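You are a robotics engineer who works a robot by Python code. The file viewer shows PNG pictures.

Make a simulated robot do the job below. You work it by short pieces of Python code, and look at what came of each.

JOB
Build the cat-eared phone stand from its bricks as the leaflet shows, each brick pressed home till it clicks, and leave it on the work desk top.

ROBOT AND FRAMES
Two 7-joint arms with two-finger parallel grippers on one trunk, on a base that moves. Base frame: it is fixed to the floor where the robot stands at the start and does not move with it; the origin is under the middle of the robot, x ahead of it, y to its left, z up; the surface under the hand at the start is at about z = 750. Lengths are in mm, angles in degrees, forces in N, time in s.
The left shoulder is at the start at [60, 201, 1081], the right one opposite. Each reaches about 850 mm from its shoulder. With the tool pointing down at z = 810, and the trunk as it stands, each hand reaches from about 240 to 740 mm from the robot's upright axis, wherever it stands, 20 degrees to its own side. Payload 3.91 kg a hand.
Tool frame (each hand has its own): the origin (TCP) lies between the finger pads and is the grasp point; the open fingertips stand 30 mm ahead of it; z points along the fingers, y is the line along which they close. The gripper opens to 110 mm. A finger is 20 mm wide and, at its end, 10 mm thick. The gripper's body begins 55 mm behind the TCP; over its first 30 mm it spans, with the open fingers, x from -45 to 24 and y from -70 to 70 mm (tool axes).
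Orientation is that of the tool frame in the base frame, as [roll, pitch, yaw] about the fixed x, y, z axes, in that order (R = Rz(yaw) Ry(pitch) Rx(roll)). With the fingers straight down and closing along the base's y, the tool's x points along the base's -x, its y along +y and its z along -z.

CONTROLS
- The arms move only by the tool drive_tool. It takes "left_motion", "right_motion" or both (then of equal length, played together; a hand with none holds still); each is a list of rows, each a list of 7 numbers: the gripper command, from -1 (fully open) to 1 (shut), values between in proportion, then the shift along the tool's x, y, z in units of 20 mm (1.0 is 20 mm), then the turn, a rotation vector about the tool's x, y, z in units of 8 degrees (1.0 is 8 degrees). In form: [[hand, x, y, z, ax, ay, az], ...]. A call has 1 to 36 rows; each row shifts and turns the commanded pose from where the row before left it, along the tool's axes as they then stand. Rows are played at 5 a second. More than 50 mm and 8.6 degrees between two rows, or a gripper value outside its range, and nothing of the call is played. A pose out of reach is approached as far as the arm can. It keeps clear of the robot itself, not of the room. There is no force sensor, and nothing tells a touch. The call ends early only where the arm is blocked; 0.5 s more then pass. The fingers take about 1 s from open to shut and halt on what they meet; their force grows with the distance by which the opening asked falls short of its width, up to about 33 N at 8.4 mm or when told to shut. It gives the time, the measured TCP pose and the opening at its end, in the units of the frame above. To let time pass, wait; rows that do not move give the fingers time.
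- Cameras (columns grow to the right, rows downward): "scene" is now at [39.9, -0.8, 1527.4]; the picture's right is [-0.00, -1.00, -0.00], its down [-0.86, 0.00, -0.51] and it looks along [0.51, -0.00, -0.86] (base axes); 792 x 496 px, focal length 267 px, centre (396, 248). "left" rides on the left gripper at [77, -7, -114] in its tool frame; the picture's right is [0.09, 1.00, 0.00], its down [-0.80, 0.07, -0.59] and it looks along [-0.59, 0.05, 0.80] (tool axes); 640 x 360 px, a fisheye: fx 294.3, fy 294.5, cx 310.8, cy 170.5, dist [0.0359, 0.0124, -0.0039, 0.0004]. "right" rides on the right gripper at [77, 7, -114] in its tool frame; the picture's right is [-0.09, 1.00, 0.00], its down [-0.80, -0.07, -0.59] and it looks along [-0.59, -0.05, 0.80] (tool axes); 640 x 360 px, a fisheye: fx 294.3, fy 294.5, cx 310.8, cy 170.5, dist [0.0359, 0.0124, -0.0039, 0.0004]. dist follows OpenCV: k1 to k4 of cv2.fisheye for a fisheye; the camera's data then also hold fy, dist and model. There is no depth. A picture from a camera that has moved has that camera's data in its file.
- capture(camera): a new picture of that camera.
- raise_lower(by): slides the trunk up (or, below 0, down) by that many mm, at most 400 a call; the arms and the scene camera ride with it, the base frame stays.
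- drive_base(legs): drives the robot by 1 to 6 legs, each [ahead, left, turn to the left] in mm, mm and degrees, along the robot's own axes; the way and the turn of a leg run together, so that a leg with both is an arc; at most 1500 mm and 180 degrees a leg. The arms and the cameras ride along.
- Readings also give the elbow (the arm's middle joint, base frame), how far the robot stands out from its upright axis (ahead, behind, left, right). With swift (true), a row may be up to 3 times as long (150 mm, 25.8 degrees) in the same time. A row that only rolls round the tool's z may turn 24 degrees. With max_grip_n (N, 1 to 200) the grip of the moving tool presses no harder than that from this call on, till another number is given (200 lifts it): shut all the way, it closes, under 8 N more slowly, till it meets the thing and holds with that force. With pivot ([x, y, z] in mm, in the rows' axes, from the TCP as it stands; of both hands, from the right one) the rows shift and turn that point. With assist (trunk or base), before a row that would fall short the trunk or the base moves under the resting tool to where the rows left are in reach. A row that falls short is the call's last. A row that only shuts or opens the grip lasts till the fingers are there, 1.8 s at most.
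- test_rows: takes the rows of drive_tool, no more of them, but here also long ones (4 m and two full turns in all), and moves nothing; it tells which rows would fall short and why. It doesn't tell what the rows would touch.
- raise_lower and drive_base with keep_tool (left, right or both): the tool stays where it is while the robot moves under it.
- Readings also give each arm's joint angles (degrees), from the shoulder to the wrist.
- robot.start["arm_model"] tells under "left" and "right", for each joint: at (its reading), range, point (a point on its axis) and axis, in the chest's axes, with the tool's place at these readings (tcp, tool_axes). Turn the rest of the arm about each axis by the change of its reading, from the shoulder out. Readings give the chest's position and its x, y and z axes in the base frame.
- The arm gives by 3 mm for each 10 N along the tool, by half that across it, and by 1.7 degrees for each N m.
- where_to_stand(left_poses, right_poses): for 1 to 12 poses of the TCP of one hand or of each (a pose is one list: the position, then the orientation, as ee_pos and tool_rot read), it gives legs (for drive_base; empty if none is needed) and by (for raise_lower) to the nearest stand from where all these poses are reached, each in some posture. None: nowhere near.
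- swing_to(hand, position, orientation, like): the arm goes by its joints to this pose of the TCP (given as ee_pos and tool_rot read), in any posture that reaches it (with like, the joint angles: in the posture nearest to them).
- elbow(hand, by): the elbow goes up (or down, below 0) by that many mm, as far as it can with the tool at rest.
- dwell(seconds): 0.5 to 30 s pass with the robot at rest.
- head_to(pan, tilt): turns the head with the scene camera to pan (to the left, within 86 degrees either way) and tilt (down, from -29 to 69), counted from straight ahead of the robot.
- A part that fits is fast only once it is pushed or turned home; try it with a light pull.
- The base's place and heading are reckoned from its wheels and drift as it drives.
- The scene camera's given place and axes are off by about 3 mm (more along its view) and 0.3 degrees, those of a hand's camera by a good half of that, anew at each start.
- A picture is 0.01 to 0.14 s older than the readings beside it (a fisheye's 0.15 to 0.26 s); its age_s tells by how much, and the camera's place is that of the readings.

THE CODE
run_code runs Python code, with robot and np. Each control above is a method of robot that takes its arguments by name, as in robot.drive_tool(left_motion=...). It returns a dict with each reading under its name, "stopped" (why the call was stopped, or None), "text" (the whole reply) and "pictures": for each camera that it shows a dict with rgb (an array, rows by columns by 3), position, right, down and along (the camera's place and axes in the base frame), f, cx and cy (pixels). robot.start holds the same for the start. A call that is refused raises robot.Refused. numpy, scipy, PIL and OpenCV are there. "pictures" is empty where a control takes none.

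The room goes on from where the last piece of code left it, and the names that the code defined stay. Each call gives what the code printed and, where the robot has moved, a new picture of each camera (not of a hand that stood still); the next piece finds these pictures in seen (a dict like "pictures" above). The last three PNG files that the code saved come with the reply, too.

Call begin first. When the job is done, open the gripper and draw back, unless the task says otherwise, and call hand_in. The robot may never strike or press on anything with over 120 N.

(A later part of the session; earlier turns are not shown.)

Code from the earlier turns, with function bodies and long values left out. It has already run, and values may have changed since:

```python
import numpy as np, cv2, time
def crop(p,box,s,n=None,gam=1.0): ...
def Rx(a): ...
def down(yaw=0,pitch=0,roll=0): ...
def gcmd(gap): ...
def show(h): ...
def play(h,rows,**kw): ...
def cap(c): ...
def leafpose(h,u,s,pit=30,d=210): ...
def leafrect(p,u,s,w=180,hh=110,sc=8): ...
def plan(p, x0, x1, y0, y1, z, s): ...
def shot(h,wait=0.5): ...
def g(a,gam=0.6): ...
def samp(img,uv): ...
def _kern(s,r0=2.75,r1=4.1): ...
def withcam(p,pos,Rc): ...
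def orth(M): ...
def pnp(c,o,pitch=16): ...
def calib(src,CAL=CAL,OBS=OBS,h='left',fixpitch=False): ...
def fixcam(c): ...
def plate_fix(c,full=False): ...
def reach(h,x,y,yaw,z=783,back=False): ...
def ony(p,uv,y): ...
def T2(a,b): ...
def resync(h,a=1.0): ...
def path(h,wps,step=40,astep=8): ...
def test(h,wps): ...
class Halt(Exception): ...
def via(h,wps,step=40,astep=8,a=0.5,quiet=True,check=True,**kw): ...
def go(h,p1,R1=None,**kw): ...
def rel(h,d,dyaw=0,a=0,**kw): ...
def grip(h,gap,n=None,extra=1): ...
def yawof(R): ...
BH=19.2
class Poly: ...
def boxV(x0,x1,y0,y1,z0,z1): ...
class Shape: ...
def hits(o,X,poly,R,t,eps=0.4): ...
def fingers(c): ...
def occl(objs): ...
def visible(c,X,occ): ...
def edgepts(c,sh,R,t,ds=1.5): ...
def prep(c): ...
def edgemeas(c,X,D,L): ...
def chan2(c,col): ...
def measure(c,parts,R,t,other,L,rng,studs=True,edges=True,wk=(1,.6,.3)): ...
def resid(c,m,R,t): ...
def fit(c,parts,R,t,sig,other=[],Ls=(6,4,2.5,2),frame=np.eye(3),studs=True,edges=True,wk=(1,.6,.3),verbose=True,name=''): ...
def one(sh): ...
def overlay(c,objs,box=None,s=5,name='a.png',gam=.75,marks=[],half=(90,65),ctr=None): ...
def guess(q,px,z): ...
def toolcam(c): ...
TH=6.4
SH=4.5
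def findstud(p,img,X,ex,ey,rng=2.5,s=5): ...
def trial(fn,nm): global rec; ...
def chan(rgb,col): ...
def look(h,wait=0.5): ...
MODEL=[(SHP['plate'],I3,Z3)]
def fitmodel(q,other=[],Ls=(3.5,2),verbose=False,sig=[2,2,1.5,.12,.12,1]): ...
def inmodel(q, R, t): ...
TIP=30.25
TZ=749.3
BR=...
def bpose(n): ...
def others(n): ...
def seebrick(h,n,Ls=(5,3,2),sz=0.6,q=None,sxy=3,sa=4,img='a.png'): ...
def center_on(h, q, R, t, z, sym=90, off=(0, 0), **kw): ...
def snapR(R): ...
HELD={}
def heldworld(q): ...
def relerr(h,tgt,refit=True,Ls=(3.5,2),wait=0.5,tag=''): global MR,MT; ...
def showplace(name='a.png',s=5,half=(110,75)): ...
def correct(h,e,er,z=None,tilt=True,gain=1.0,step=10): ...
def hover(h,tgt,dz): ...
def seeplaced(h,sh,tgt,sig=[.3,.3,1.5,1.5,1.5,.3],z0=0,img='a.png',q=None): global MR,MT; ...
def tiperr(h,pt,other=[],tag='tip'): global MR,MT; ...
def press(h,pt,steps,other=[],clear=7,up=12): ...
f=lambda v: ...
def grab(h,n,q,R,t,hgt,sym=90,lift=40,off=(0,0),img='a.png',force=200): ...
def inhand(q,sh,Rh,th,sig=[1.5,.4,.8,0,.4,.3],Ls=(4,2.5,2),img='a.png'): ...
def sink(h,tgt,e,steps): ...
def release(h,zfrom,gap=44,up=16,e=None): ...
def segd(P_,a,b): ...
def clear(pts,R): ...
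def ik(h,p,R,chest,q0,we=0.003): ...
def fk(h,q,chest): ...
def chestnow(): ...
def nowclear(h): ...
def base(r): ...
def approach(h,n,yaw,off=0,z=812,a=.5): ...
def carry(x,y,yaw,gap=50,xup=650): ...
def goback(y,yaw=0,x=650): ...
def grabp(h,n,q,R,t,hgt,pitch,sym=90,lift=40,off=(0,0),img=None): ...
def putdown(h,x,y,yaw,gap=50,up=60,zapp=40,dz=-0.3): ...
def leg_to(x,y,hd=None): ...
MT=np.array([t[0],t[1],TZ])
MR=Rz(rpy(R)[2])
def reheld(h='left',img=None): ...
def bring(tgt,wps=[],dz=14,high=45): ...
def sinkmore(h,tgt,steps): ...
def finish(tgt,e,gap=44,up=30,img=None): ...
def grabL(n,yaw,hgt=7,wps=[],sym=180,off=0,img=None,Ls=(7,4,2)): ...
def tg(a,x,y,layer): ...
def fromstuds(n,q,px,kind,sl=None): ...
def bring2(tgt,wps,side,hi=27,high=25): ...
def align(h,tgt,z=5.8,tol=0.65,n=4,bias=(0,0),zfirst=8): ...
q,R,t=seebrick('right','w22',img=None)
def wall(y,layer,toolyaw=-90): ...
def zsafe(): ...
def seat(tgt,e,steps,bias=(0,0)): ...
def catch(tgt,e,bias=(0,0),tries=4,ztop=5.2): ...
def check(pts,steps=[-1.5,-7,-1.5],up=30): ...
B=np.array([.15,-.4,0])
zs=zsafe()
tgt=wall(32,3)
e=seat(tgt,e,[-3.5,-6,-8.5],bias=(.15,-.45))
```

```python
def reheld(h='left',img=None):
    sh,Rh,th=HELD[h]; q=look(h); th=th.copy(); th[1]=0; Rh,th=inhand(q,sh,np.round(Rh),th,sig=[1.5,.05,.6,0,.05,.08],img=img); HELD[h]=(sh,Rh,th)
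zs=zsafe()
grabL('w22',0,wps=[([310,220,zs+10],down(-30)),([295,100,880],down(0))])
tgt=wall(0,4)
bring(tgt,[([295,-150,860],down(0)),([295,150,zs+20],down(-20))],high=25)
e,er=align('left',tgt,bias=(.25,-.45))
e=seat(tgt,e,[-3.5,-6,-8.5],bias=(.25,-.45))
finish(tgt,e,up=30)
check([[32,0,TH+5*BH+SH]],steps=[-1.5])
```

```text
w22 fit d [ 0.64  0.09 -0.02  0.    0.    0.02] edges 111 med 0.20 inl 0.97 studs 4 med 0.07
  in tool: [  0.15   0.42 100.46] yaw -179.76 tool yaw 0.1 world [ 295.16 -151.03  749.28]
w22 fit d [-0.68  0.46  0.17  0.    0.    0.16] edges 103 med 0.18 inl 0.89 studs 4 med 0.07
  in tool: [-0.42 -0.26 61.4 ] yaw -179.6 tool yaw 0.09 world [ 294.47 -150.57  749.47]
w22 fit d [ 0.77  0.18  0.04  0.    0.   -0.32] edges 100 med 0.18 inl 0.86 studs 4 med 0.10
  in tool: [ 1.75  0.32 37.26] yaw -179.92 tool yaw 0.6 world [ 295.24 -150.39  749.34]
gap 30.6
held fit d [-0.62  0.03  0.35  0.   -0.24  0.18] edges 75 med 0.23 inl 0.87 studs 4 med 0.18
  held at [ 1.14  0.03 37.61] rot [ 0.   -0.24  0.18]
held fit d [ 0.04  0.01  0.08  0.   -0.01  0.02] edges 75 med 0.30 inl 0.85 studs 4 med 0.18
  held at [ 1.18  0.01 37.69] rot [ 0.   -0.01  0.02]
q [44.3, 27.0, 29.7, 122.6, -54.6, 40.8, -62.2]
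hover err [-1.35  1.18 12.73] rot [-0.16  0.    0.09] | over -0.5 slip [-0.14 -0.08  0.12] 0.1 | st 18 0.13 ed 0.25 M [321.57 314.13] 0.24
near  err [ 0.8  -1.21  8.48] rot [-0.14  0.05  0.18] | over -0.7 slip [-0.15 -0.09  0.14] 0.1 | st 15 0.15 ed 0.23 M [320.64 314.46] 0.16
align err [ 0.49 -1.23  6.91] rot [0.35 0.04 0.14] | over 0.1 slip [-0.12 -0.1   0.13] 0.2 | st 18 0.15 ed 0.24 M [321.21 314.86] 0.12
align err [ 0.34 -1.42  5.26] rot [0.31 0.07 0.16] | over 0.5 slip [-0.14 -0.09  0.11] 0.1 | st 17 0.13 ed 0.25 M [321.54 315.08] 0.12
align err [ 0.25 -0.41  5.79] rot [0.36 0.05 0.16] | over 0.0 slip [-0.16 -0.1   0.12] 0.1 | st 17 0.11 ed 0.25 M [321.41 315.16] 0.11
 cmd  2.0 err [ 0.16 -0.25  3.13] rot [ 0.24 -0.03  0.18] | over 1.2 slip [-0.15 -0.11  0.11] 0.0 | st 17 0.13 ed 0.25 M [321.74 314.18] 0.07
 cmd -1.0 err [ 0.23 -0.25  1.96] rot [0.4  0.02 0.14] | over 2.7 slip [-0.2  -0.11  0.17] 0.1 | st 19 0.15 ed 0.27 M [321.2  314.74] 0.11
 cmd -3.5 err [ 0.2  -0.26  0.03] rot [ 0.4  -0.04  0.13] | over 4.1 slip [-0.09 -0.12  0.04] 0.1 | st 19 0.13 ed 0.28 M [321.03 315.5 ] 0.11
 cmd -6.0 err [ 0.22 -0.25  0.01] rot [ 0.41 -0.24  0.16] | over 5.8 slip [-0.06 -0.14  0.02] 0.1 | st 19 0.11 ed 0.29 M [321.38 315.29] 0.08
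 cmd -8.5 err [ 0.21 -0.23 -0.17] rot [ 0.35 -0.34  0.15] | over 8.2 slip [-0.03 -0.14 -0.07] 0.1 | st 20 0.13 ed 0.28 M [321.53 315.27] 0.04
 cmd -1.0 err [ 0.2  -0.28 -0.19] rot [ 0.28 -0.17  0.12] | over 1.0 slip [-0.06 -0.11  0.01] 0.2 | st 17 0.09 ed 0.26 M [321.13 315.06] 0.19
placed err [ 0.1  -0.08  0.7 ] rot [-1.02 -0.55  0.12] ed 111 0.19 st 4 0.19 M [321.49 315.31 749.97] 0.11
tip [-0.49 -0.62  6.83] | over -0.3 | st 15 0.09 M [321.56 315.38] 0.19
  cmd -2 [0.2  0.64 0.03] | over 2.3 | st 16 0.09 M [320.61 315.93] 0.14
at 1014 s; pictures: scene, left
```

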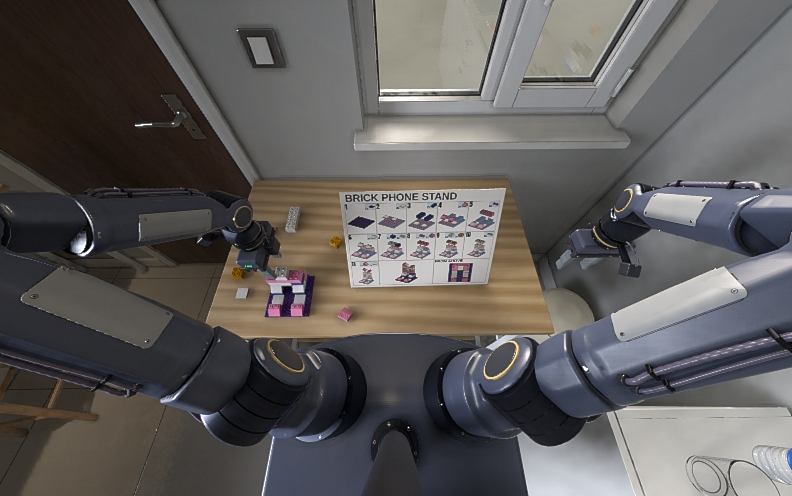

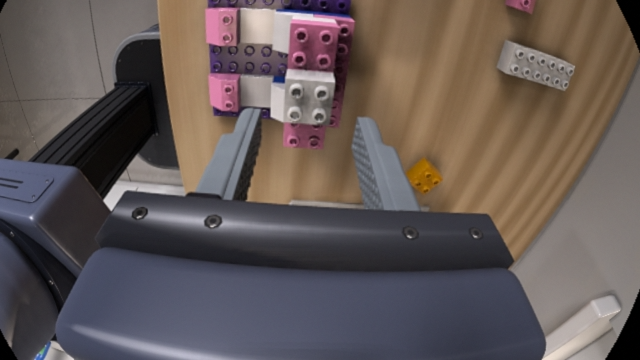

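```python
zs=zsafe()
grabL('g2',0,wps=[([380,480,zs+10],down(-30))])
tgt=wall(32,4)
bring2(tgt,[([395,490,zs+20],down(-10))],(0,2.3),high=15)
e,er=align('left',tgt,bias=(.2,-.1))
e=seat(tgt,e,[-3.5,-6,-8.5],bias=(.2,-.4))
finish(tgt,e,up=30)
check([[32,32,TH+5*BH+SH]],steps=[-1.5])
via('left',[([470,320,zs+10],down(-70)),([490,270,880],down(-60,12))]); nowclear('left')
q=look('left'); crop(q,(220,0,420,200),4,'a.png')
```

```text
g2 fit d [ 0.06  0.56 -0.17  0.    0.    0.17] edges 111 med 0.27 inl 0.90 studs 4 med 0.09
  in tool: [ -1.35  -0.03 100.71] yaw 0.06 tool yaw -0.12 world [394.99 491.12 749.13]
g2 fit d [ 0.41  0.05  0.09  0.    0.   -0.09] edges 109 med 0.29 inl 0.78 studs 4 med 0.10
  in tool: [ 0.16 -0.64 62.42] yaw -0.03 tool yaw -0.09 world [395.41 491.16 749.39]
g2 fit d [ 0.43 -0.79 -0.12  0.    0.   -0.15] edges 106 med 0.30 inl 0.74 studs 4 med 0.05
  in tool: [ 0.08 -1.3  37.77] yaw -0.18 tool yaw -0.03 world [395.83 490.37 749.18]
gap 30.5
held fit d [-0.15  0.09  0.64  0.   -0.35  0.12] edges 74 med 0.16 inl 0.76 studs 4 med 0.15
  held at [-0.07  0.09 38.41] rot [ 0.   -0.35  0.12]
held fit d [ 0.02  0.03  0.16  0.   -0.01  0.02] edges 74 med 0.20 inl 0.81 studs 4 med 0.22
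  held at [-0.05  0.03 38.57] rot [ 0.   -0.01  0.02]
q [49.0, 23.8, 29.5, 119.7, -48.6, 42.0, -73.9]
high  err [-1.22  2.09 26.3 ] rot [ 0.25 -0.02 -0.04] | over -0.0 slip [ 0.07 -0.12 -0.24] -0.3 | st 15 0.19 ed 0.22 M [320.51 315.49] 0.05
high  err [ 1.33  2.07 25.08] rot [-0.23  0.04 -0.05] | over -1.5 slip [ 0.05 -0.12 -0.19] -0.3 | st 16 0.15 ed 0.25 M [321.44 314.99] 0.17
high  err [-0.52  2.94 25.63] rot [-0.23  0.02 -0.06] | over -0.1 slip [ 0.01 -0.12 -0.17] -0.3 | st 15 0.10 ed 0.25 M [321.18 316.47] 0.17
hover err [-0.98  2.9  10.3 ] rot [-0.23  0.01 -0.05] | over 0.7 slip [-0.09 -0.08 -0.16] -0.5 | st 15 0.11 ed 0.25 M [320.3 315.9] 0.21
near  err [0.31 0.25 8.21] rot [ 0.21  0.11 -0.09] | over 1.1 slip [-0.01 -0.11 -0.15] -0.4 | st 17 0.15 ed 0.25 M [320.02 315.2 ] 0.17
align err [0.14 0.23 5.75] rot [0.23 0.08 0.02] | over 1.3 slip [ 0.01 -0.08 -0.25] -0.4 | st 17 0.18 ed 0.24 M [321.54 315.51] 0.03
 cmd  2.0 err [-0.01  0.4   3.23] rot [ 0.23  0.09 -0.03] | over 1.8 slip [-0.02 -0.09 -0.2 ] -0.4 | st 17 0.09 ed 0.26 M [320.48 316.3 ] 0.06
 cmd -1.0 err [-0.07  0.24  3.15] rot [ 0.18 -0.01 -0.04] | over 4.6 slip [-0.03 -0.08 -0.18] -0.5 | st 16 0.09 ed 0.24 M [320.54 316.37] 0.06
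 cmd -3.5 err [-0.09  0.26  3.22] rot [ 0.12 -0.09 -0.1 ] | over 6.6 slip [-0.06 -0.07 -0.12] -0.4 | st 16 0.10 ed 0.24 M [320.67 315.82] 0.13
 cmd -6.0 err [-0.05  0.26  3.05] rot [ 0.14 -0.08 -0.06] | over 9.0 slip [-0.07 -0.07 -0.18] -0.4 | st 16 0.12 ed 0.24 M [320.72 315.84] 0.09
 cmd -8.5 err [-0.02  0.5   2.72] rot [ 0.41 -0.12 -0.01] | over 11.1 slip [-0.09 -0.11 -0.23] -0.9 | st 16 0.12 ed 0.28 M [321.26 315.76] 0.03
 cmd -1.0 err [-0.05  0.54  2.84] rot [ 0.31 -0.02  0.  ] | over 3.6 slip [ 0.01 -0.12 -0.19] -0.8 | st 17 0.15 ed 0.22 M [321.25 315.62] 0.09
Traceback (most recent call last):
  File "code84", line 7, in <module>
    e=seat(tgt,e,[-3.5,-6,-8.5],bias=(.2,-.4))
  File "code79", line 16, in seat
    if e[2]>0.6: raise Halt('not home')
                 ^^^^^^^^^^^^^^^^^^^^^^
Halt: not home
at 1039 s; pictures: scene, left
```

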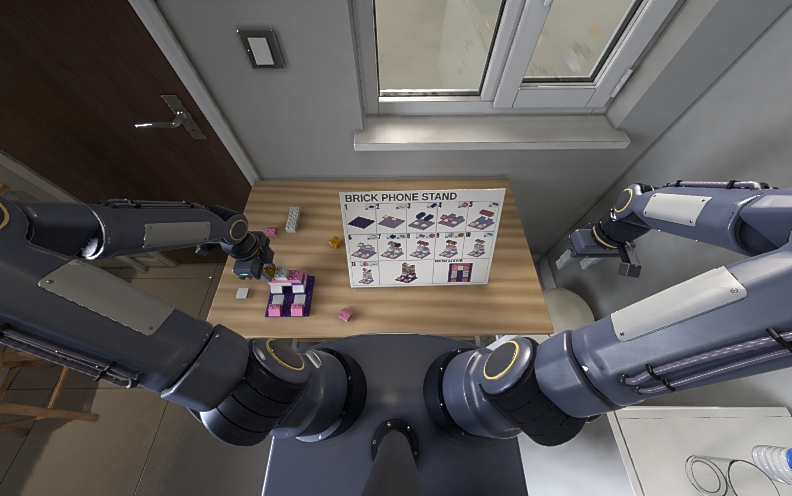

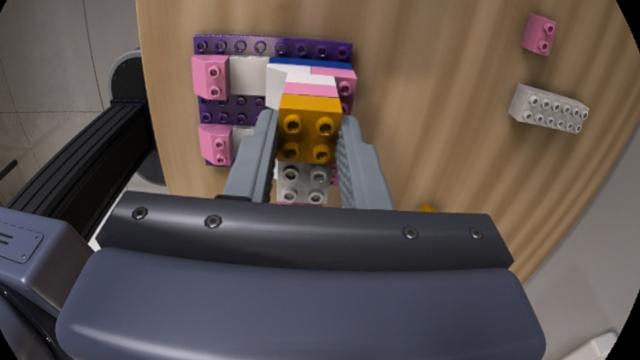

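```python
def realign(tgt,b,ztop=5.0,tol=.4,n=5):
    rel('left',[0,0,ztop+1-sink.z],step=4); e,er=relerr('left',tgt,tag='lift ')
    for i in range(n):
        if np.abs((e-b)[:2]).max()<tol: break
        correct('left',e-b,er*0,z=ztop,tilt=False,gain=.7); e,er=relerr('left',tgt,tag='align')
    return e,er
def catch(tgt,e,bias=(0,0),tries=4,mind=0.2):
    b=np.array([bias[0],bias[1],0.])
    for k in range(tries):
        e1,er=sink('left',tgt,e,[2]); e,er=sinkmore('left',tgt,[-1])
        if abs((e-b)[0])<.5 and abs((e-b)[1])<.8 and e[2]<3.7 and e1[2]-e[2]>mind: return e,er
        print('  not drawn in; lift and retry')
        dz=np.clip(e[2]-4.1,-1.3,.3); b=np.array([b[0],(-.3+.53*dz)*catch.sg,0]); print('  new bias',b)
        e,er=realign(tgt,b)
    raise Halt('not caught')
catch.sg=1
B=np.array([.15,-.8,0])
e,er=realign(tgt,B)
e=seat(tgt,e,[-3.5,-6,-8.5],bias=B)
finish(tgt,e,up=30)
check([[32,32,TH+5*BH+SH]],steps=[-1.5])
via('left',[([470,320,zs+10],down(-70)),([490,270,880],down(-60,12))]); nowclear('left')
q=look('left'); crop(q,(220,0,420,200),4,'a.png')
```

```text
lift  err [0.09 0.42 6.17] rot [0.24 0.11 0.02] | over 0.1 slip [-0.15 -0.07 -0.17] -1.0 | st 17 0.13 ed 0.23 M [320.58 315.69] 0.15
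align err [-0.04 -0.93  4.46] rot [ 0.14  0.08 -0.01] | over 0.3 slip [-0.13 -0.07 -0.19] -1.0 | st 17 0.17 ed 0.29 M [321.12 314.89] 0.19
 cmd  2.0 err [ 0.27 -0.72  2.53] rot [0.19 0.07 0.17] | over 0.2 slip [-0.18 -0.08 -0.16] -1.0 | st 17 0.13 ed 0.35 M [321.73 314.87] -0.03
 cmd -1.0 err [ 0.25 -0.74  1.75] rot [0.33 0.04 0.12] | over 2.5 slip [-0.17 -0.09 -0.2 ] -1.1 | st 17 0.10 ed 0.28 M [322.24 314.89] -0.01
 cmd -3.5 err [ 0.28 -0.74  0.  ] rot [0.36 0.07 0.17] | over 3.1 slip [-0.02 -0.12 -0.19] -0.8 | st 17 0.10 ed 0.26 M [321.07 315.51] -0.00
 cmd -6.0 err [ 0.25 -0.67 -1.27] rot [ 0.52 -0.03  0.23] | over 4.5 slip [ 0.2  -0.12 -0.09] -0.5 | st 17 0.18 ed 0.23 M [321.03 315.78] -0.15
 cmd -8.5 err [ 0.26 -0.58 -1.36] rot [ 0.61 -0.1   0.23] | over 6.7 slip [ 0.21 -0.12 -0.04] -0.4 | st 17 0.13 ed 0.26 M [321.81 314.47] -0.08
 cmd -1.0 err [ 0.25 -0.41 -1.36] rot [ 0.37 -0.09  0.22] | over 0.6 slip [ 0.19 -0.11 -0.06] -0.5 | st 17 0.10 ed 0.25 M [320.99 314.64] -0.10
placed err [ 0.11 -0.05 -0.23] rot [-0.33 -0.29  0.09] ed 109 0.72 st 4 0.16 M [321.14 315.4  750.12] -0.07
tip [ 0.81 -0.76  6.89] | over 0.0 | st 16 0.19 M [321.58 314.51] -0.10
  cmd -2 [ 0.5   0.37 -0.08] | over 2.0 | st 18 0.15 M [320.79 315.11] -0.12
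 clear {'upper': 415, 'fore': 184, 'hand': 143, 'cam': 219, 'sill': 294} elbow [ 245.  409. 1275.] q [35, 42, 29, 99, -42, 42, -42] fk err [0.1 0.9 2.1]
at 1060 s; pictures: scene, left, a.png
```

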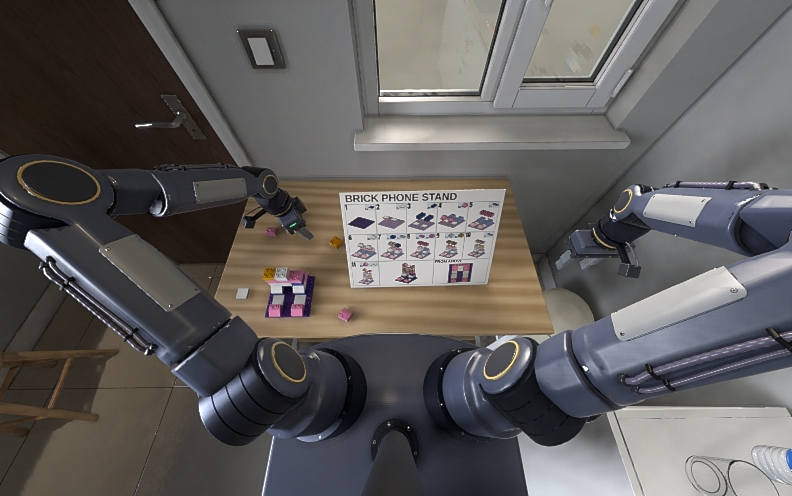

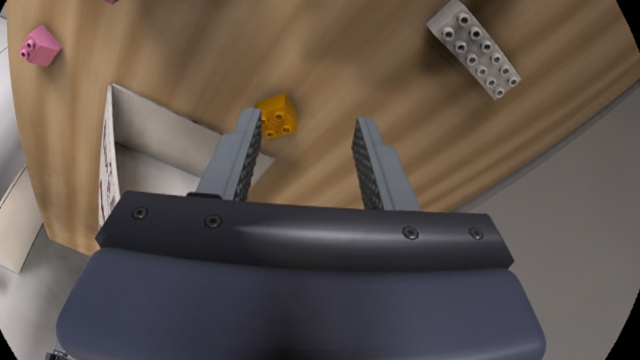

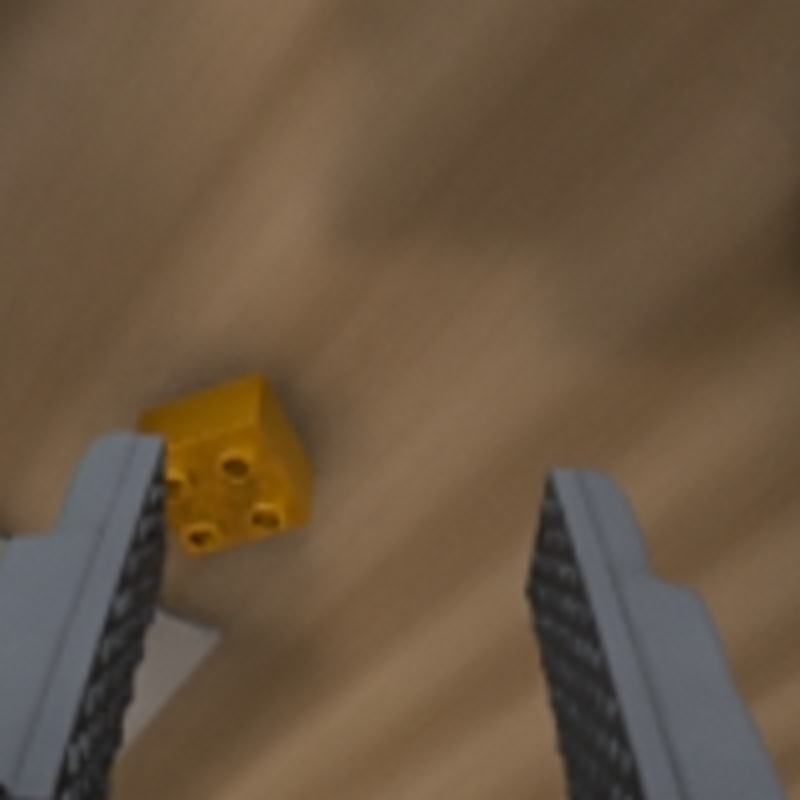

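```python
fromstuds('g1',q,np.array([(172,484),(235,466),(201,537),(267,517)])/4+[219.6,-.4],'g22'); ya=(BR['g1'][3]+170)%90-170; print(ya)
C=down(ya,14); p_=np.array([BR['g1'][1],BR['g1'][2],TZ+36])-C@[0,0,TIP]
via('left',[([515,270,860],C),(p_+[3,10,15],C),(p_,C)],step=20); nowclear('left')
q,R,t=seebrick('left','g1',img=None)
grabp('left','g1',q,R,t,7,14); nowclear('left')
via('left',[([505,270,835],down(-110,14))])
putdown('left',510,290,-90)
grabL('g1',0,wps=[([510,300,860],down(-60,5))])
tgt=wall(-32,4); zs=zsafe()
bring2(tgt,[([500,300,zs+20],down(-10)),([400,300,zs+25],down(-80))],(0,-2.8),high=15)
e,er=align('left',tgt,bias=(.2,-.8))
showplace('b.png',s=4,half=(150,90))
```

```text
g1 fit d [ 0.04 -0.71  0.07  0.    0.    0.11] edges 98 med 0.37 inl 0.61 studs 3 med 0.05
  in tool: [-43.65 -26.99 142.18] yaw 54.38 tool yaw -59.72 world [504.83 194.53 749.37]
-125.61834338274463
 clear {'upper': 349, 'fore': 109, 'hand': 104, 'cam': 183, 'sill': 233} elbow [ 318.  399. 1174.] q [31, 63, 38, 84, -52, 61, -98] fk err [-1.7 -0.7  2.4]
g1 fit d [ 1.31  0.3  -0.06  0.    0.    1.53] edges 104 med 0.23 inl 0.75 studs 4 med 0.06
  in tool: [ 9.53  0.13 66.45] yaw 55.91 tool yaw -125.72 world [506.14 194.83 749.24]
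g1 fit d [-0.75 -0.26  0.26  0.    0.    0.12] edges 102 med 0.23 inl 0.69 studs 4 med 0.08
  in tool: [ 2.36 -0.43 37.25] yaw 56.02 tool yaw -124.46 world [505.39 194.57 749.56]
gap 30.5
held fit d [-0.19 -0.07  0.48  0.   -0.28 -0.07] edges 67 med 0.62 inl 0.48 studs 4 med 0.07
  held at [ 2.17 -0.07 37.73] rot [-0.   -0.28 -0.07]
 clear {'upper': 358, 'fore': 107, 'hand': 98, 'cam': 175, 'sill': 243} elbow [ 311.  401. 1187.] q [31, 60, 38, 87, -50, 60, -96] fk err [-1.3 -0.5  2.5]
g1 fit d [-0.13  1.16  0.2   0.    0.   -0.27] edges 111 med 0.23 inl 0.93 studs 4 med 0.06
  in tool: [ -0.34   1.07 101.22] yaw 89.8 tool yaw 0.03 world [509.87 291.16 749.5 ]
g1 fit d [-0.87  0.48  0.11  0.    0.    0.07] edges 109 med 0.26 inl 0.81 studs 4 med 0.07
  in tool: [ 0.59  1.19 62.04] yaw 89.87 tool yaw -0.42 world [509.   291.63 749.41]
g1 fit d [ 0.08  0.07  0.21  0.    0.   -0.28] edges 107 med 0.27 inl 0.70 studs 4 med 0.05
  in tool: [-0.48 -0.27 37.65] yaw 89.59 tool yaw 0.05 world [509.08 291.7  749.51]
gap 30.5
held fit d [-0.9   0.08  0.18  0.   -0.28  0.11] edges 74 med 0.14 inl 0.80 studs 4 med 0.07
  held at [-1.37  0.08 37.83] rot [ 0.   -0.28  0.11]
held fit d [ 0.04  0.03  0.08  0.   -0.01  0.02] edges 74 med 0.20 inl 0.84 studs 4 med 0.13
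  held at [-1.33  0.03 37.91] rot [ 0.   -0.01  0.02]
q [35.9, 25.0, 26.6, 124.3, -50.9, 40.7, -59.7]
high  err [-0.36 -2.37 26.68] rot [-0.   -0.06 -0.27] | over 0.7 slip [ 0.16 -0.13 -0.38] -0.4 | st 13 0.14 ed 0.21 M [321.09 314.81] 0.03
high  err [ 0.41 -2.8  25.31] rot [-0.02  0.06  0.26] | over 0.5 slip [ 0.16 -0.14 -0.36] -0.4 | st 13 0.10 ed 0.21 M [320.7  315.65] 0.06
hover err [-0.51 -2.11 10.08] rot [0.   0.07 0.22] | over 1.0 slip [ 0.01 -0.11 -0.23] -0.5 | st 13 0.12 ed 0.24 M [320.99 313.4 ] 0.12
near  err [ 0.37 -1.24  8.72] rot [ 0.05  0.09 -0.19] | over 0.9 slip [ 0.03 -0.12 -0.26] -0.5 | st 14 0.11 ed 0.23 M [321.32 315.04] 0.01
align err [ 0.19 -1.33  6.17] rot [ 0.    0.12 -0.2 ] | over 1.5 slip [-0.08 -0.14 -0.19] -0.7 | st 14 0.10 ed 0.22 M [320.61 314.9 ] 0.02
at 1091 s; pictures: scene, left, b.png
```

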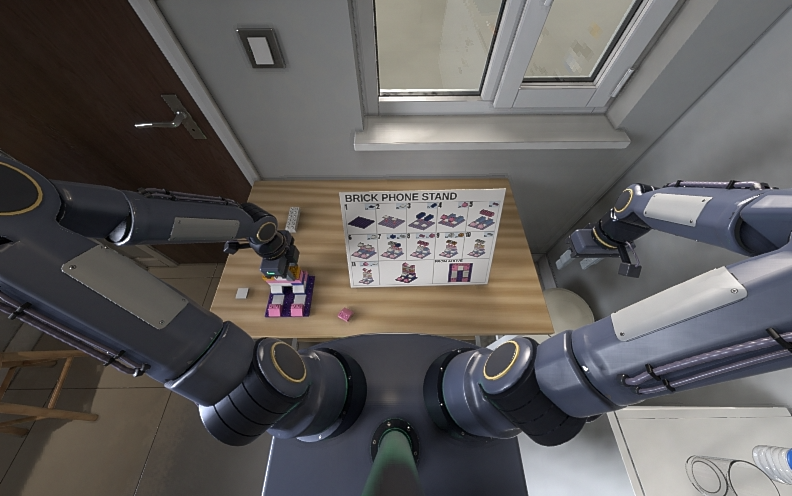

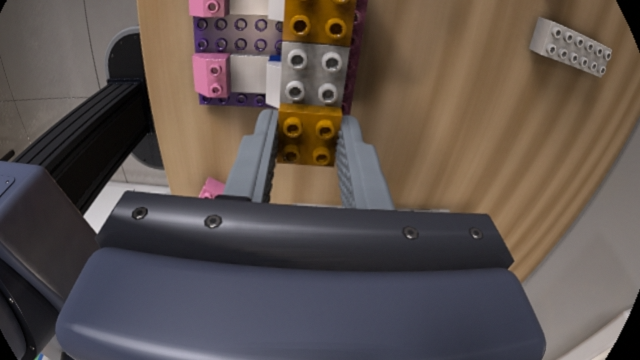

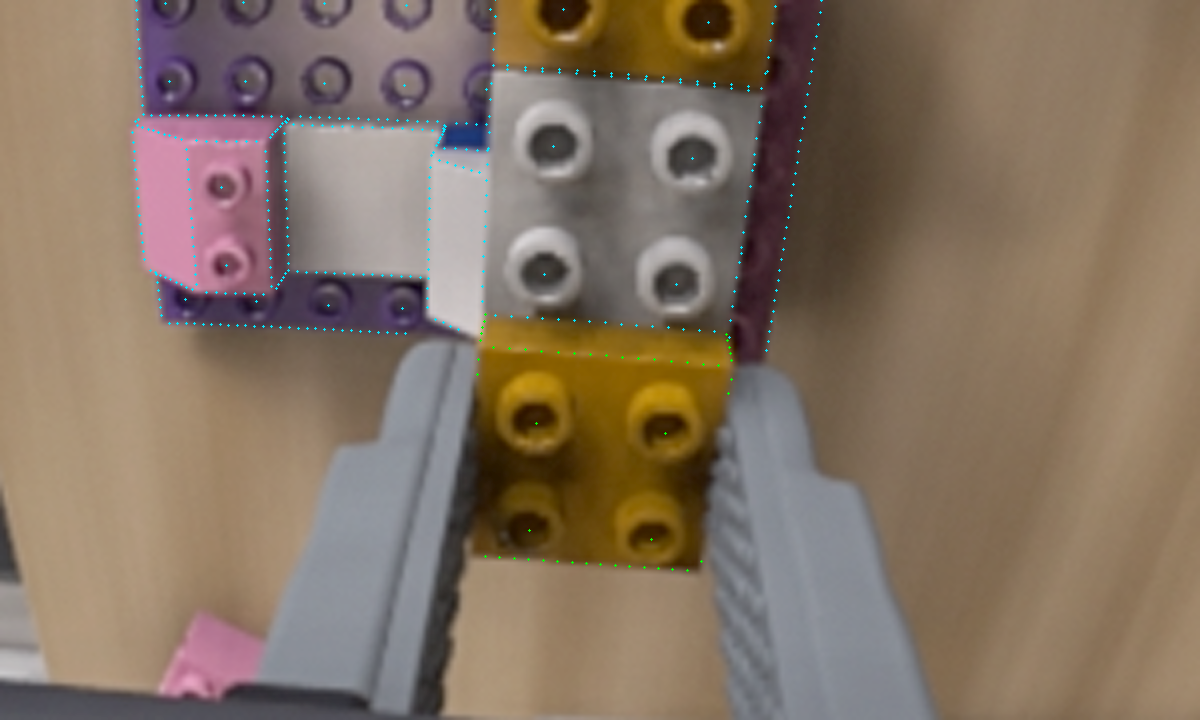

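```python
B=np.array([.2,-.55,0])
for i in range(3):
    if np.abs((e-B)[:2]).max()<.5: break
    correct('left',e-B,er*0,z=5.2,tilt=False,gain=.7); e,er=relerr('left',tgt,tag='align')
e=seat(tgt,e,[-3.5,-6,-8.5],bias=B)
finish(tgt,e,up=30)
check([[32,-32,TH+5*BH+SH]],steps=[-1.5])
zs=zsafe()
grabL('w26',0,wps=[([480,340,zs+10],down(-30))],img='a.png')
tgt=wall(0,5)
bring(tgt,[([580,355,880],down(0)),([480,340,zs+20],down(-60))],high=25)
e,er=align('left',tgt,bias=(.2,-.2),tol=.5)
showplace('b.png',s=4,half=(150,90))
```

```text
align err [ 0.14 -0.65  4.57] rot [-0.01  0.13 -0.2 ] | over 0.4 slip [-0.04 -0.17 -0.22] -0.7 | st 14 0.10 ed 0.21 M [321.32 314.46] 0.05
 cmd  2.0 err [ 0.16 -0.85  1.92] rot [ 0.01  0.21 -0.01] | over 1.0 slip [-0.04 -0.19 -0.21] -0.7 | st 14 0.12 ed 0.24 M [321.57 315.32] -0.21
 cmd -1.0 err [ 0.16 -0.88  1.3 ] rot [0.12 0.12 0.01] | over 3.1 slip [-0.02 -0.2  -0.3 ] -0.8 | st 14 0.10 ed 0.24 M [321.28 314.89] -0.17
 cmd -3.5 err [ 0.17 -0.87 -1.35] rot [0.16 0.09 0.07] | over 3.2 slip [ 0.02 -0.25 -0.31] -0.8 | st 14 0.13 ed 0.23 M [321.48 315.21] -0.13
 cmd -6.0 err [ 0.17 -0.95 -1.64] rot [0.31 0.   0.03] | over 5.9 slip [ 0.02 -0.24 -0.32] -0.8 | st 13 0.13 ed 0.23 M [321.52 314.94] -0.18
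 cmd -8.5 err [ 0.18 -0.93 -1.64] rot [ 0.33 -0.    0.04] | over 8.4 slip [ 0.06 -0.26 -0.35] -0.9 | st 13 0.12 ed 0.24 M [321.51 314.85] -0.20
 cmd -1.0 err [ 0.11 -1.02 -1.68] rot [ 0.2  -0.   -0.05] | over 1.9 slip [ 0.13 -0.28 -0.34] -1.0 | st 14 0.13 ed 0.26 M [321.44 314.84] -0.19
placed err [ 0.05 -0.06 -0.25] rot [ 0.15 -0.46 -0.07] ed 68 0.20 st 4 0.01 M [322.02 314.83 749.92] -0.14
tip [ 0.39 -0.12  6.33] | over 0.4 | st 12 0.13 M [321.56 315.16] -0.19
  cmd -2 [-0.03  0.4  -0.33] | over 0.8 | st 14 0.13 M [321.86 315.51] -0.18
w26 fit d [ 0.69 -1.91  0.51  0.    0.   -0.1 ] edges 191 med 0.25 inl 0.95 studs 12 med 0.06
  in tool: [ -0.49  -1.33 100.95] yaw 179.82 tool yaw 0.11 world [600.94 356.38 749.81]
w26 fit d [-0.39 -0.07  0.28  0.    0.   -0.02] edges 191 med 0.25 inl 0.86 studs 12 med 0.09
  in tool: [-0.73 -0.33 62.74] yaw 179.8 tool yaw -0.38 world [600.54 356.31 749.58]
w26 fit d [ 0.39 -0.22 -0.31  0.    0.   -0.01] edges 167 med 0.22 inl 0.90 studs 10 med 0.08
  in tool: [ 0.73 -0.36 37.81] yaw 179.79 tool yaw -0.4 world [600.94 356.09 748.99]
gap 30.5
held fit d [ 0.63  0.08  0.51  0.   -0.48  0.12] edges 124 med 0.21 inl 0.84 studs 10 med 0.08
  held at [ 1.36  0.08 38.32] rot [ 0.   -0.48  0.12]
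held fit d [ 0.35  0.05 -0.26  0.   -0.01  0.08] edges 124 med 0.36 inl 0.70 studs 10 med 0.10
  held at [ 1.71  0.05 38.06] rot [ 0.   -0.01  0.08]
q [42.7, 23.2, 29.1, 122.2, -48.9, 42.2, -67.0]
hover err [-0.16  1.59 13.81] rot [ 0.11 -0.17  0.21] | over 0.3 slip [-0.31 -0.13  0.18] -0.8 | st 9 0.12 ed 0.25 M [321.83 314.72] -0.28
near  err [ 0.67 -0.37  8.3 ] rot [ 0.15 -0.15 -0.28] | over 0.1 slip [-0.28 -0.13  0.15] -0.8 | st 8 0.12 ed 0.21 M [322.09 314.7 ] -0.27
align err [-0.55 -0.45  5.8 ] rot [ 0.1  -0.16 -0.28] | over -0.1 slip [-0.29 -0.12  0.18] -0.8 | st 8 0.15 ed 0.19 M [321.82 315.23] -0.27
align err [ 0.23 -0.69  5.62] rot [ 0.1  -0.18 -0.28] | over 0.3 slip [-0.28 -0.13  0.15] -0.8 | st 8 0.19 ed 0.20 M [321.19 315.05] -0.20
at 1125 s; pictures: scene, left, a.png, b.png
```

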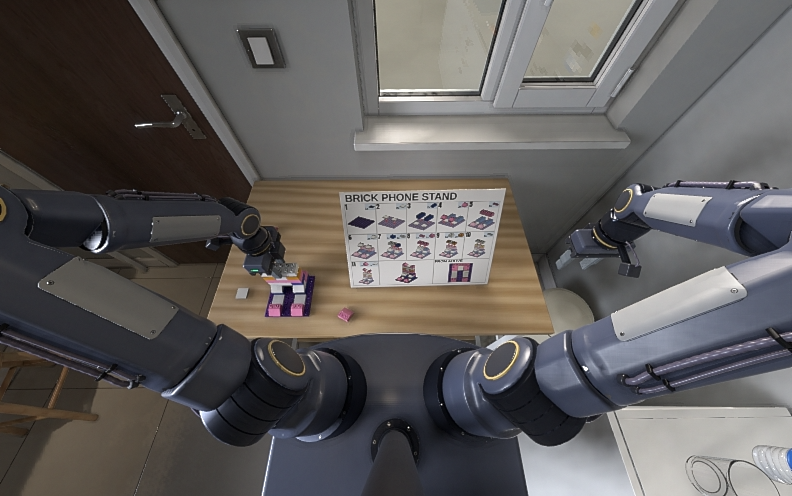

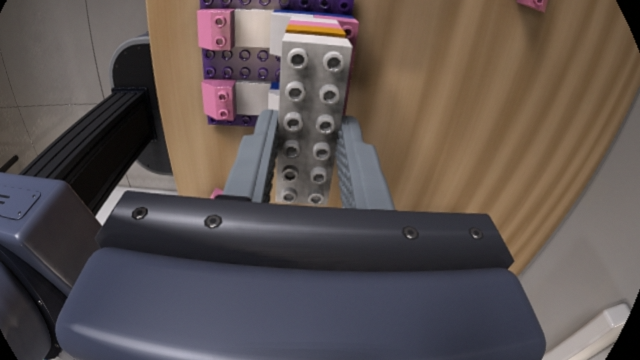

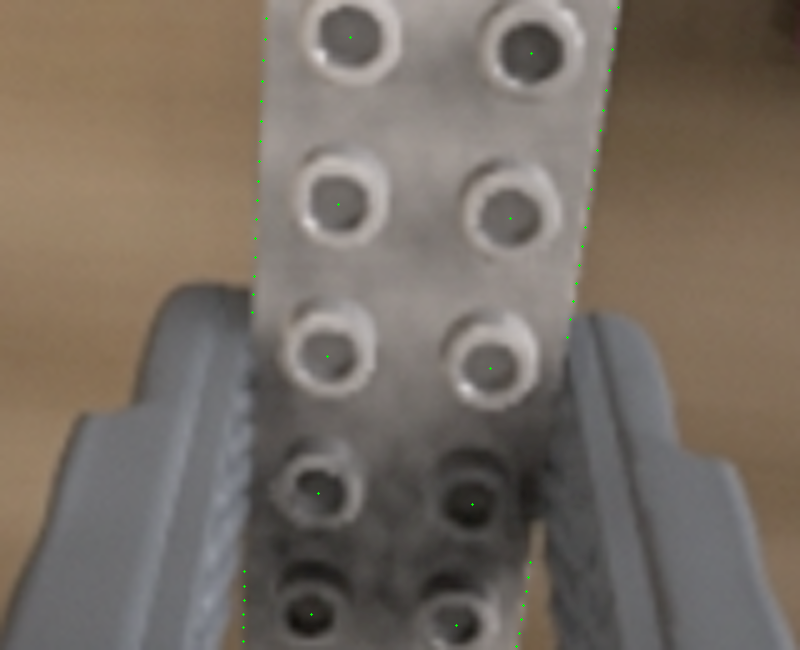

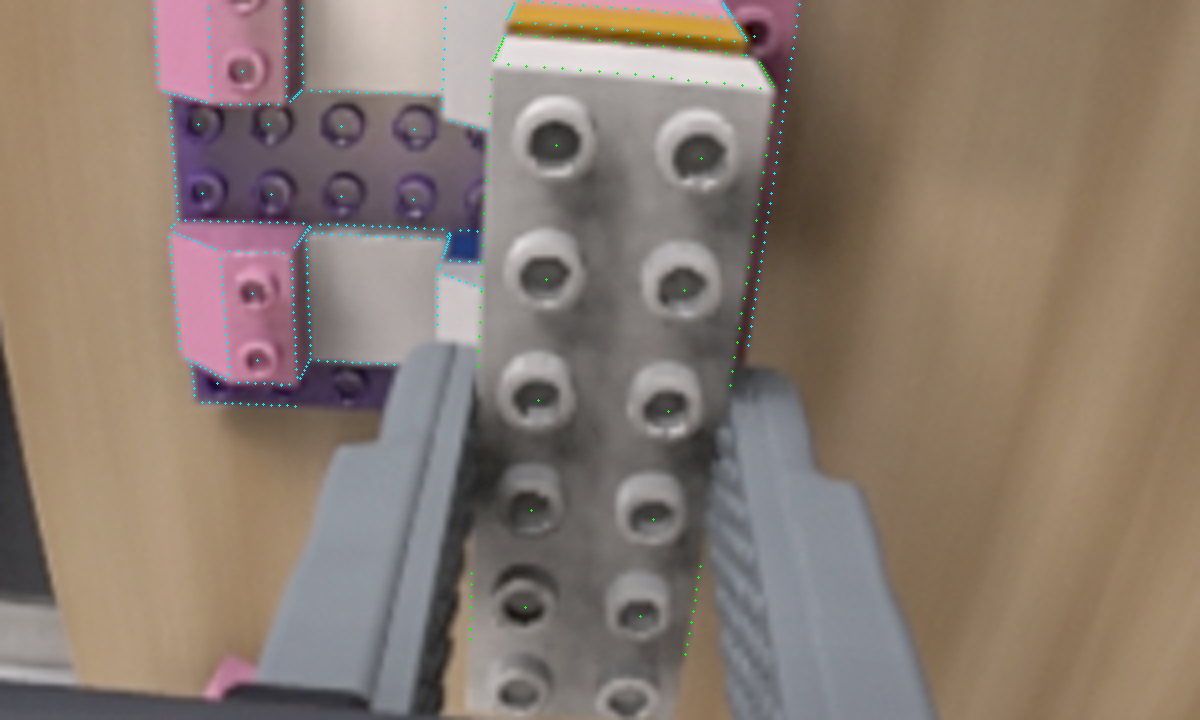

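```python
e,er=sink('left',tgt,e,[2,-1,-4,-7])
```

```text
cmd  2.0 err [ 0.34 -0.77  4.25] rot [ 0.29 -0.   -0.11] | over 2.5 slip [-0.3  -0.13  0.14] -0.8 | st 8 0.13 ed 0.22 M [321.58 315.4 ] -0.24
 cmd -1.0 err [ 0.33 -0.77  4.29] rot [ 0.3  -0.09 -0.11] | over 5.5 slip [-0.29 -0.14  0.17] -0.8 | st 8 0.16 ed 0.20 M [321.63 315.34] -0.23
 cmd -4.0 err [ 0.3  -0.78  4.3 ] rot [ 0.29 -0.17 -0.13] | over 8.5 slip [-0.29 -0.13  0.14] -0.8 | st 8 0.18 ed 0.21 M [322.16 315.02] -0.36
 cmd -7.0 err [ 0.29 -0.77  4.38] rot [ 0.28 -0.22 -0.14] | over 11.5 slip [-0.3  -0.13  0.1 ] -0.8 | st 8 0.15 ed 0.21 M [322.23 314.98] -0.36
at 1130 s; pictures: scene
```

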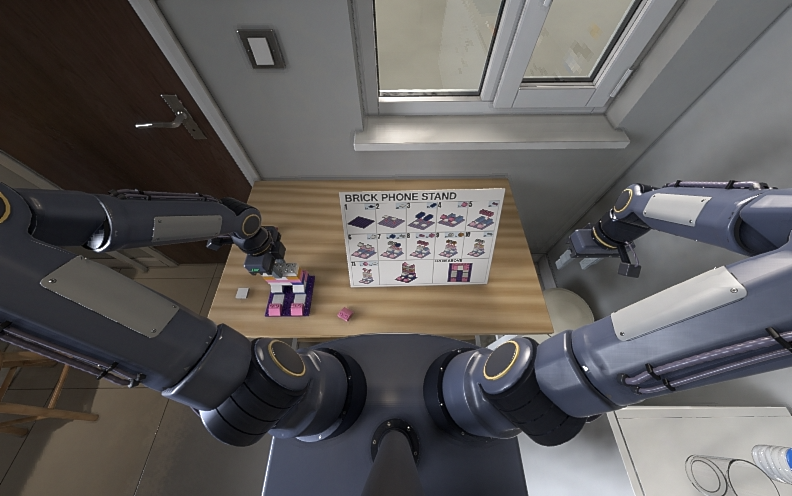

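```python
B=np.array([.15,.1,0])
e,er=realign(tgt,B,ztop=5.4,tol=.35,n=6)
e,er=sink('left',tgt,e,[2.5,0,-2])
```

```text
lift  err [ 0.15 -0.78  5.96] rot [-0.23 -0.1  -0.15] | over 0.4 slip [-0.28 -0.12  0.15] -0.7 | st 7 0.10 ed 0.20 M [322.49 314.83] -0.36
align err [-0.05  0.11  5.76] rot [-0.21 -0.11 -0.19] | over -0.1 slip [-0.3  -0.13  0.15] -0.8 | st 8 0.16 ed 0.20 M [321.77 314.7 ] -0.31
 cmd  2.5 err [0.13 0.46 3.77] rot [-0.08 -0.13 -0.02] | over 1.4 slip [-0.35 -0.12  0.2 ] -0.8 | st 9 0.13 ed 0.21 M [322.1  314.93] -0.48
 cmd  0.0 err [0.29 0.42 3.4 ] rot [ 0.03  0.1  -0.01] | over 4.0 slip [-0.36 -0.13  0.21] -0.8 | st 8 0.15 ed 0.21 M [321.69 315.15] -0.48
 cmd -2.0 err [0.3  0.41 3.24] rot [ 0.13  0.09 -0.04] | over 5.8 slip [-0.33 -0.13  0.16] -0.8 | st 9 0.12 ed 0.21 M [321.75 315.08] -0.45
at 1136 s; pictures: scene
```

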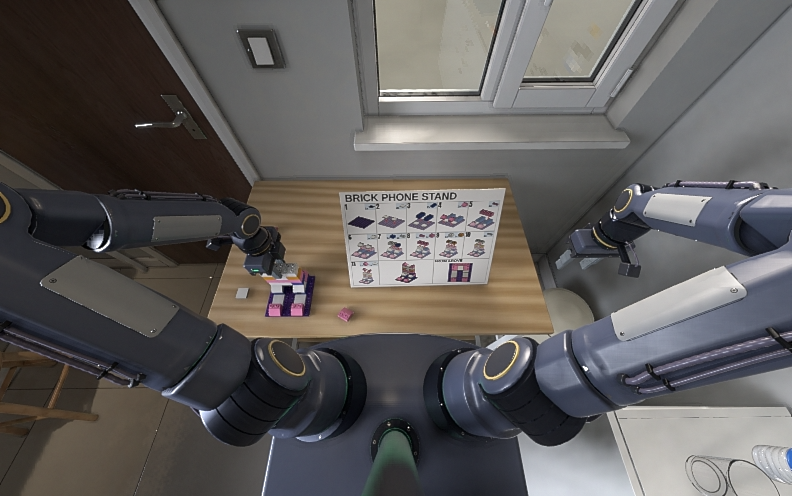

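```python
e,er=sinkmore('left',tgt,[-5,-8])
e,er=sinkmore('left',tgt,[e[2]-1.5])
sh=HELD['left'][0]; release('left',sink.z,up=24,e=e)
seeplaced('left',sh,tgt,img=None,z0=e[2])
grip('left',0)
oth=[(sh,MR@tgt[0],MT+MR@tgt[1])]
top=TH+6*BH+SH
press('left',[32,0,top],[0,-5,-9,-12,-15,-17,-1.5],other=oth,clear=9,up=10)
```

```text
cmd -5.0 err [0.2  0.44 3.13] rot [ 0.14 -0.12 -0.07] | over 8.7 slip [-0.36 -0.13  0.18] -0.9 | st 7 0.07 ed 0.20 M [321.29 315.45] -0.44
 cmd -8.0 err [0.22 0.39 3.  ] rot [ 0.23 -0.22 -0.08] | over 11.5 slip [-0.35 -0.12  0.19] -0.8 | st 9 0.13 ed 0.21 M [321.33 315.46] -0.44
 cmd  1.5 err [0.2  0.4  2.95] rot [ 0.19 -0.19 -0.07] | over 2.1 slip [-0.32 -0.12  0.18] -0.7 | st 10 0.16 ed 0.22 M [321.35 315.49] -0.44
placed err [0.12 0.16 2.64] rot [-0.57 -0.37 -0.05] ed 193 0.25 st 12 0.12 M [321.62 314.42 749.86] -0.45
tip [0.78 0.34 8.06] | over -0.2 | st 10 0.14 M [321.52 314.25] -0.40
  cmd 0 [-0.1   0.13  2.79] | over 2.3 | st 9 0.13 M [322.23 314.27] -0.29
  cmd -5 [-0.07  0.04  2.69] | over 7.2 | st 11 0.14 M [322.16 314.25] -0.31
  cmd -9 [ 0.08 -0.14  2.45] | over 11.6 | st 10 0.14 M [321.81 314.2 ] -0.44
  cmd -12 [ 0.09 -0.04 -0.35] | over 10.8 | st 9 0.14 M [322.12 315.15] -0.37
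  cmd -15 [ 0.07 -0.03 -0.39] | over 13.8 | st 11 0.14 M [322.11 315.05] -0.41
  cmd -17 [ 0.05 -0.02 -0.34] | over 16.6 | st 11 0.13 M [321.48 314.95] -0.46
  cmd -2 [-0.09  0.13 -0.1 ] | over 1.0 | st 9 0.16 M [321.   314.05] -0.49
at 1154 s; pictures: scene, left
```

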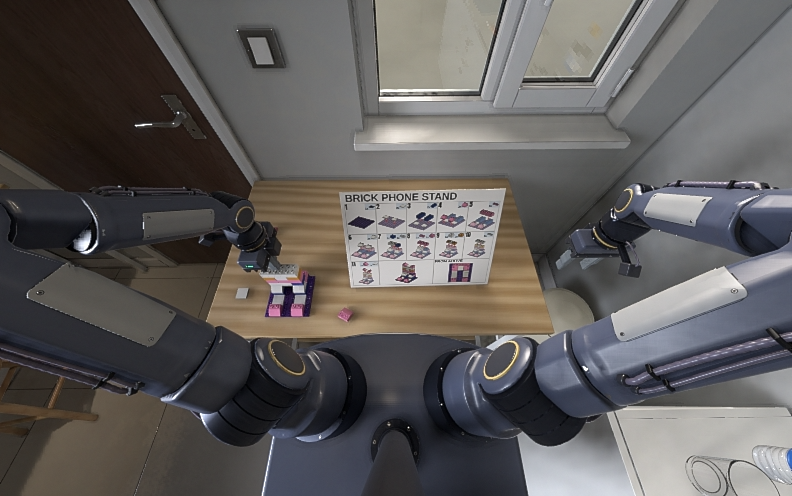

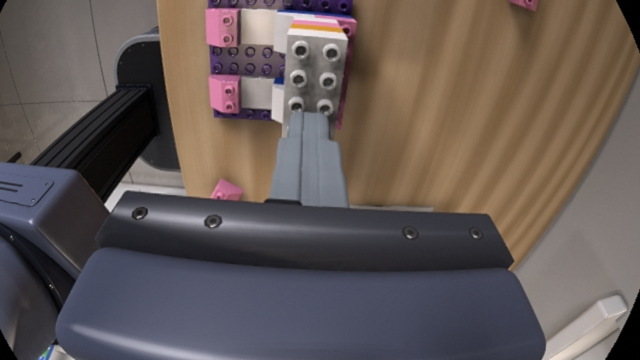

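```python
MODEL.append((sh,tgt[0],tgt[1]))
check([[32,-32,top],[32,32,top]],steps=[-1.5,-9,-1.5])
zs=zsafe(); BR['tile3'][2]-=2
grabL('tile3',0,hgt=2.4,wps=[([340,465,zs+5],down(-30))])
tgt=wall(0,6)
bring(tgt,[([330,465,zs+15],down(-10))],high=25)
e,er=align('left',tgt,bias=(.2,-.5),tol=.5)
showplace('b.png',s=4,half=(150,90))
```

```text
tip [-0.8  -0.21  5.8 ] | over -0.7 | st 13 0.05 M [321.37 314.37] -0.46
  cmd -2 [ 0.89  0.42 -0.08] | over 1.0 | st 12 0.12 M [321.1  313.76] -0.44
  cmd -9 [ 0.93  0.38 -0.26] | over 8.3 | st 12 0.11 M [320.8 313.4] -0.46
  cmd -2 [ 0.91  0.35 -0.25] | over 1.0 | st 12 0.11 M [321.16 312.63] -0.66
tip [ 0.48 -0.36  6.24] | over -0.1 | st 18 0.17 M [321.29 313.77] -0.77
  cmd -2 [ 0.04  0.36 -0.24] | over 1.4 | st 16 0.18 M [320.46 313.31] -0.79
  cmd -9 [ 0.05  0.33 -0.34] | over 8.8 | st 15 0.18 M [320.47 313.3 ] -0.70
  cmd -2 [ 0.05  0.47 -0.07] | over 1.9 | st 15 0.21 M [321.66 311.53] -1.05
tile3 fit d [ 1.55 -0.13  0.16  0.    0.   -0.06] edges 99 med 0.19 inl 0.78 studs 0 med 0.00
  in tool: [ -1.92   0.1  100.71] yaw 0.17 tool yaw -0.04 world [331.18 462.82 749.46]
tile3 fit d [-0.03  0.54  0.24  0.    0.   -0.05] edges 99 med 0.21 inl 1.00 studs 0 med 0.00
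  in tool: [-0.09 -0.75 62.21] yaw 0.12 tool yaw -0.03 world [331.15 463.36 749.54]
tile3 fit d [ 0.36 -0.62  0.48  0.    0.   -0.23] edges 99 med 0.20 inl 0.98 studs 0 med 0.00
  in tool: [ 0.31 -0.14 31.8 ] yaw -0.11 tool yaw 0.51 world [331.51 462.74 749.78]
gap 30.6
held fit d [-0.37  0.06  0.46  0.    0.14 -0.01] edges 65 med 0.22 inl 0.83 studs 0 med 0.00
  held at [-0.07  0.06 32.25] rot [ 0.    0.14 -0.01]
held fit d [-0.11  0.    0.2   0.    0.    0.  ] edges 65 med 0.21 inl 0.82 studs 0 med 0.00
  held at [-0.18  0.   32.45] rot [0. 0. 0.]
q [42.6, 21.3, 29.9, 122.1, -46.2, 43.6, -69.7]
hover err [-0.81 -0.89 13.13] rot [ 0.24 -0.15  0.09] | over -0.5 slip [-0.03 -0.07  0.12] 0.3 | st 14 0.09 ed 0.23 M [322.44 313.22] -1.10
near  err [ 1.14 -0.13  8.84] rot [-0.15 -0.13  0.1 ] | over -0.4 slip [ 0.   -0.06  0.04] 0.1 | st 14 0.12 ed 0.24 M [321.64 313.34] -1.12
align err [-0.15 -0.2   6.08] rot [-0.27 -0.09  0.05] | over 0.2 slip [-0.02 -0.06  0.06] 0.2 | st 15 0.15 ed 0.20 M [322.34 312.47] -1.04
at 1185 s; pictures: scene, left, b.png
```

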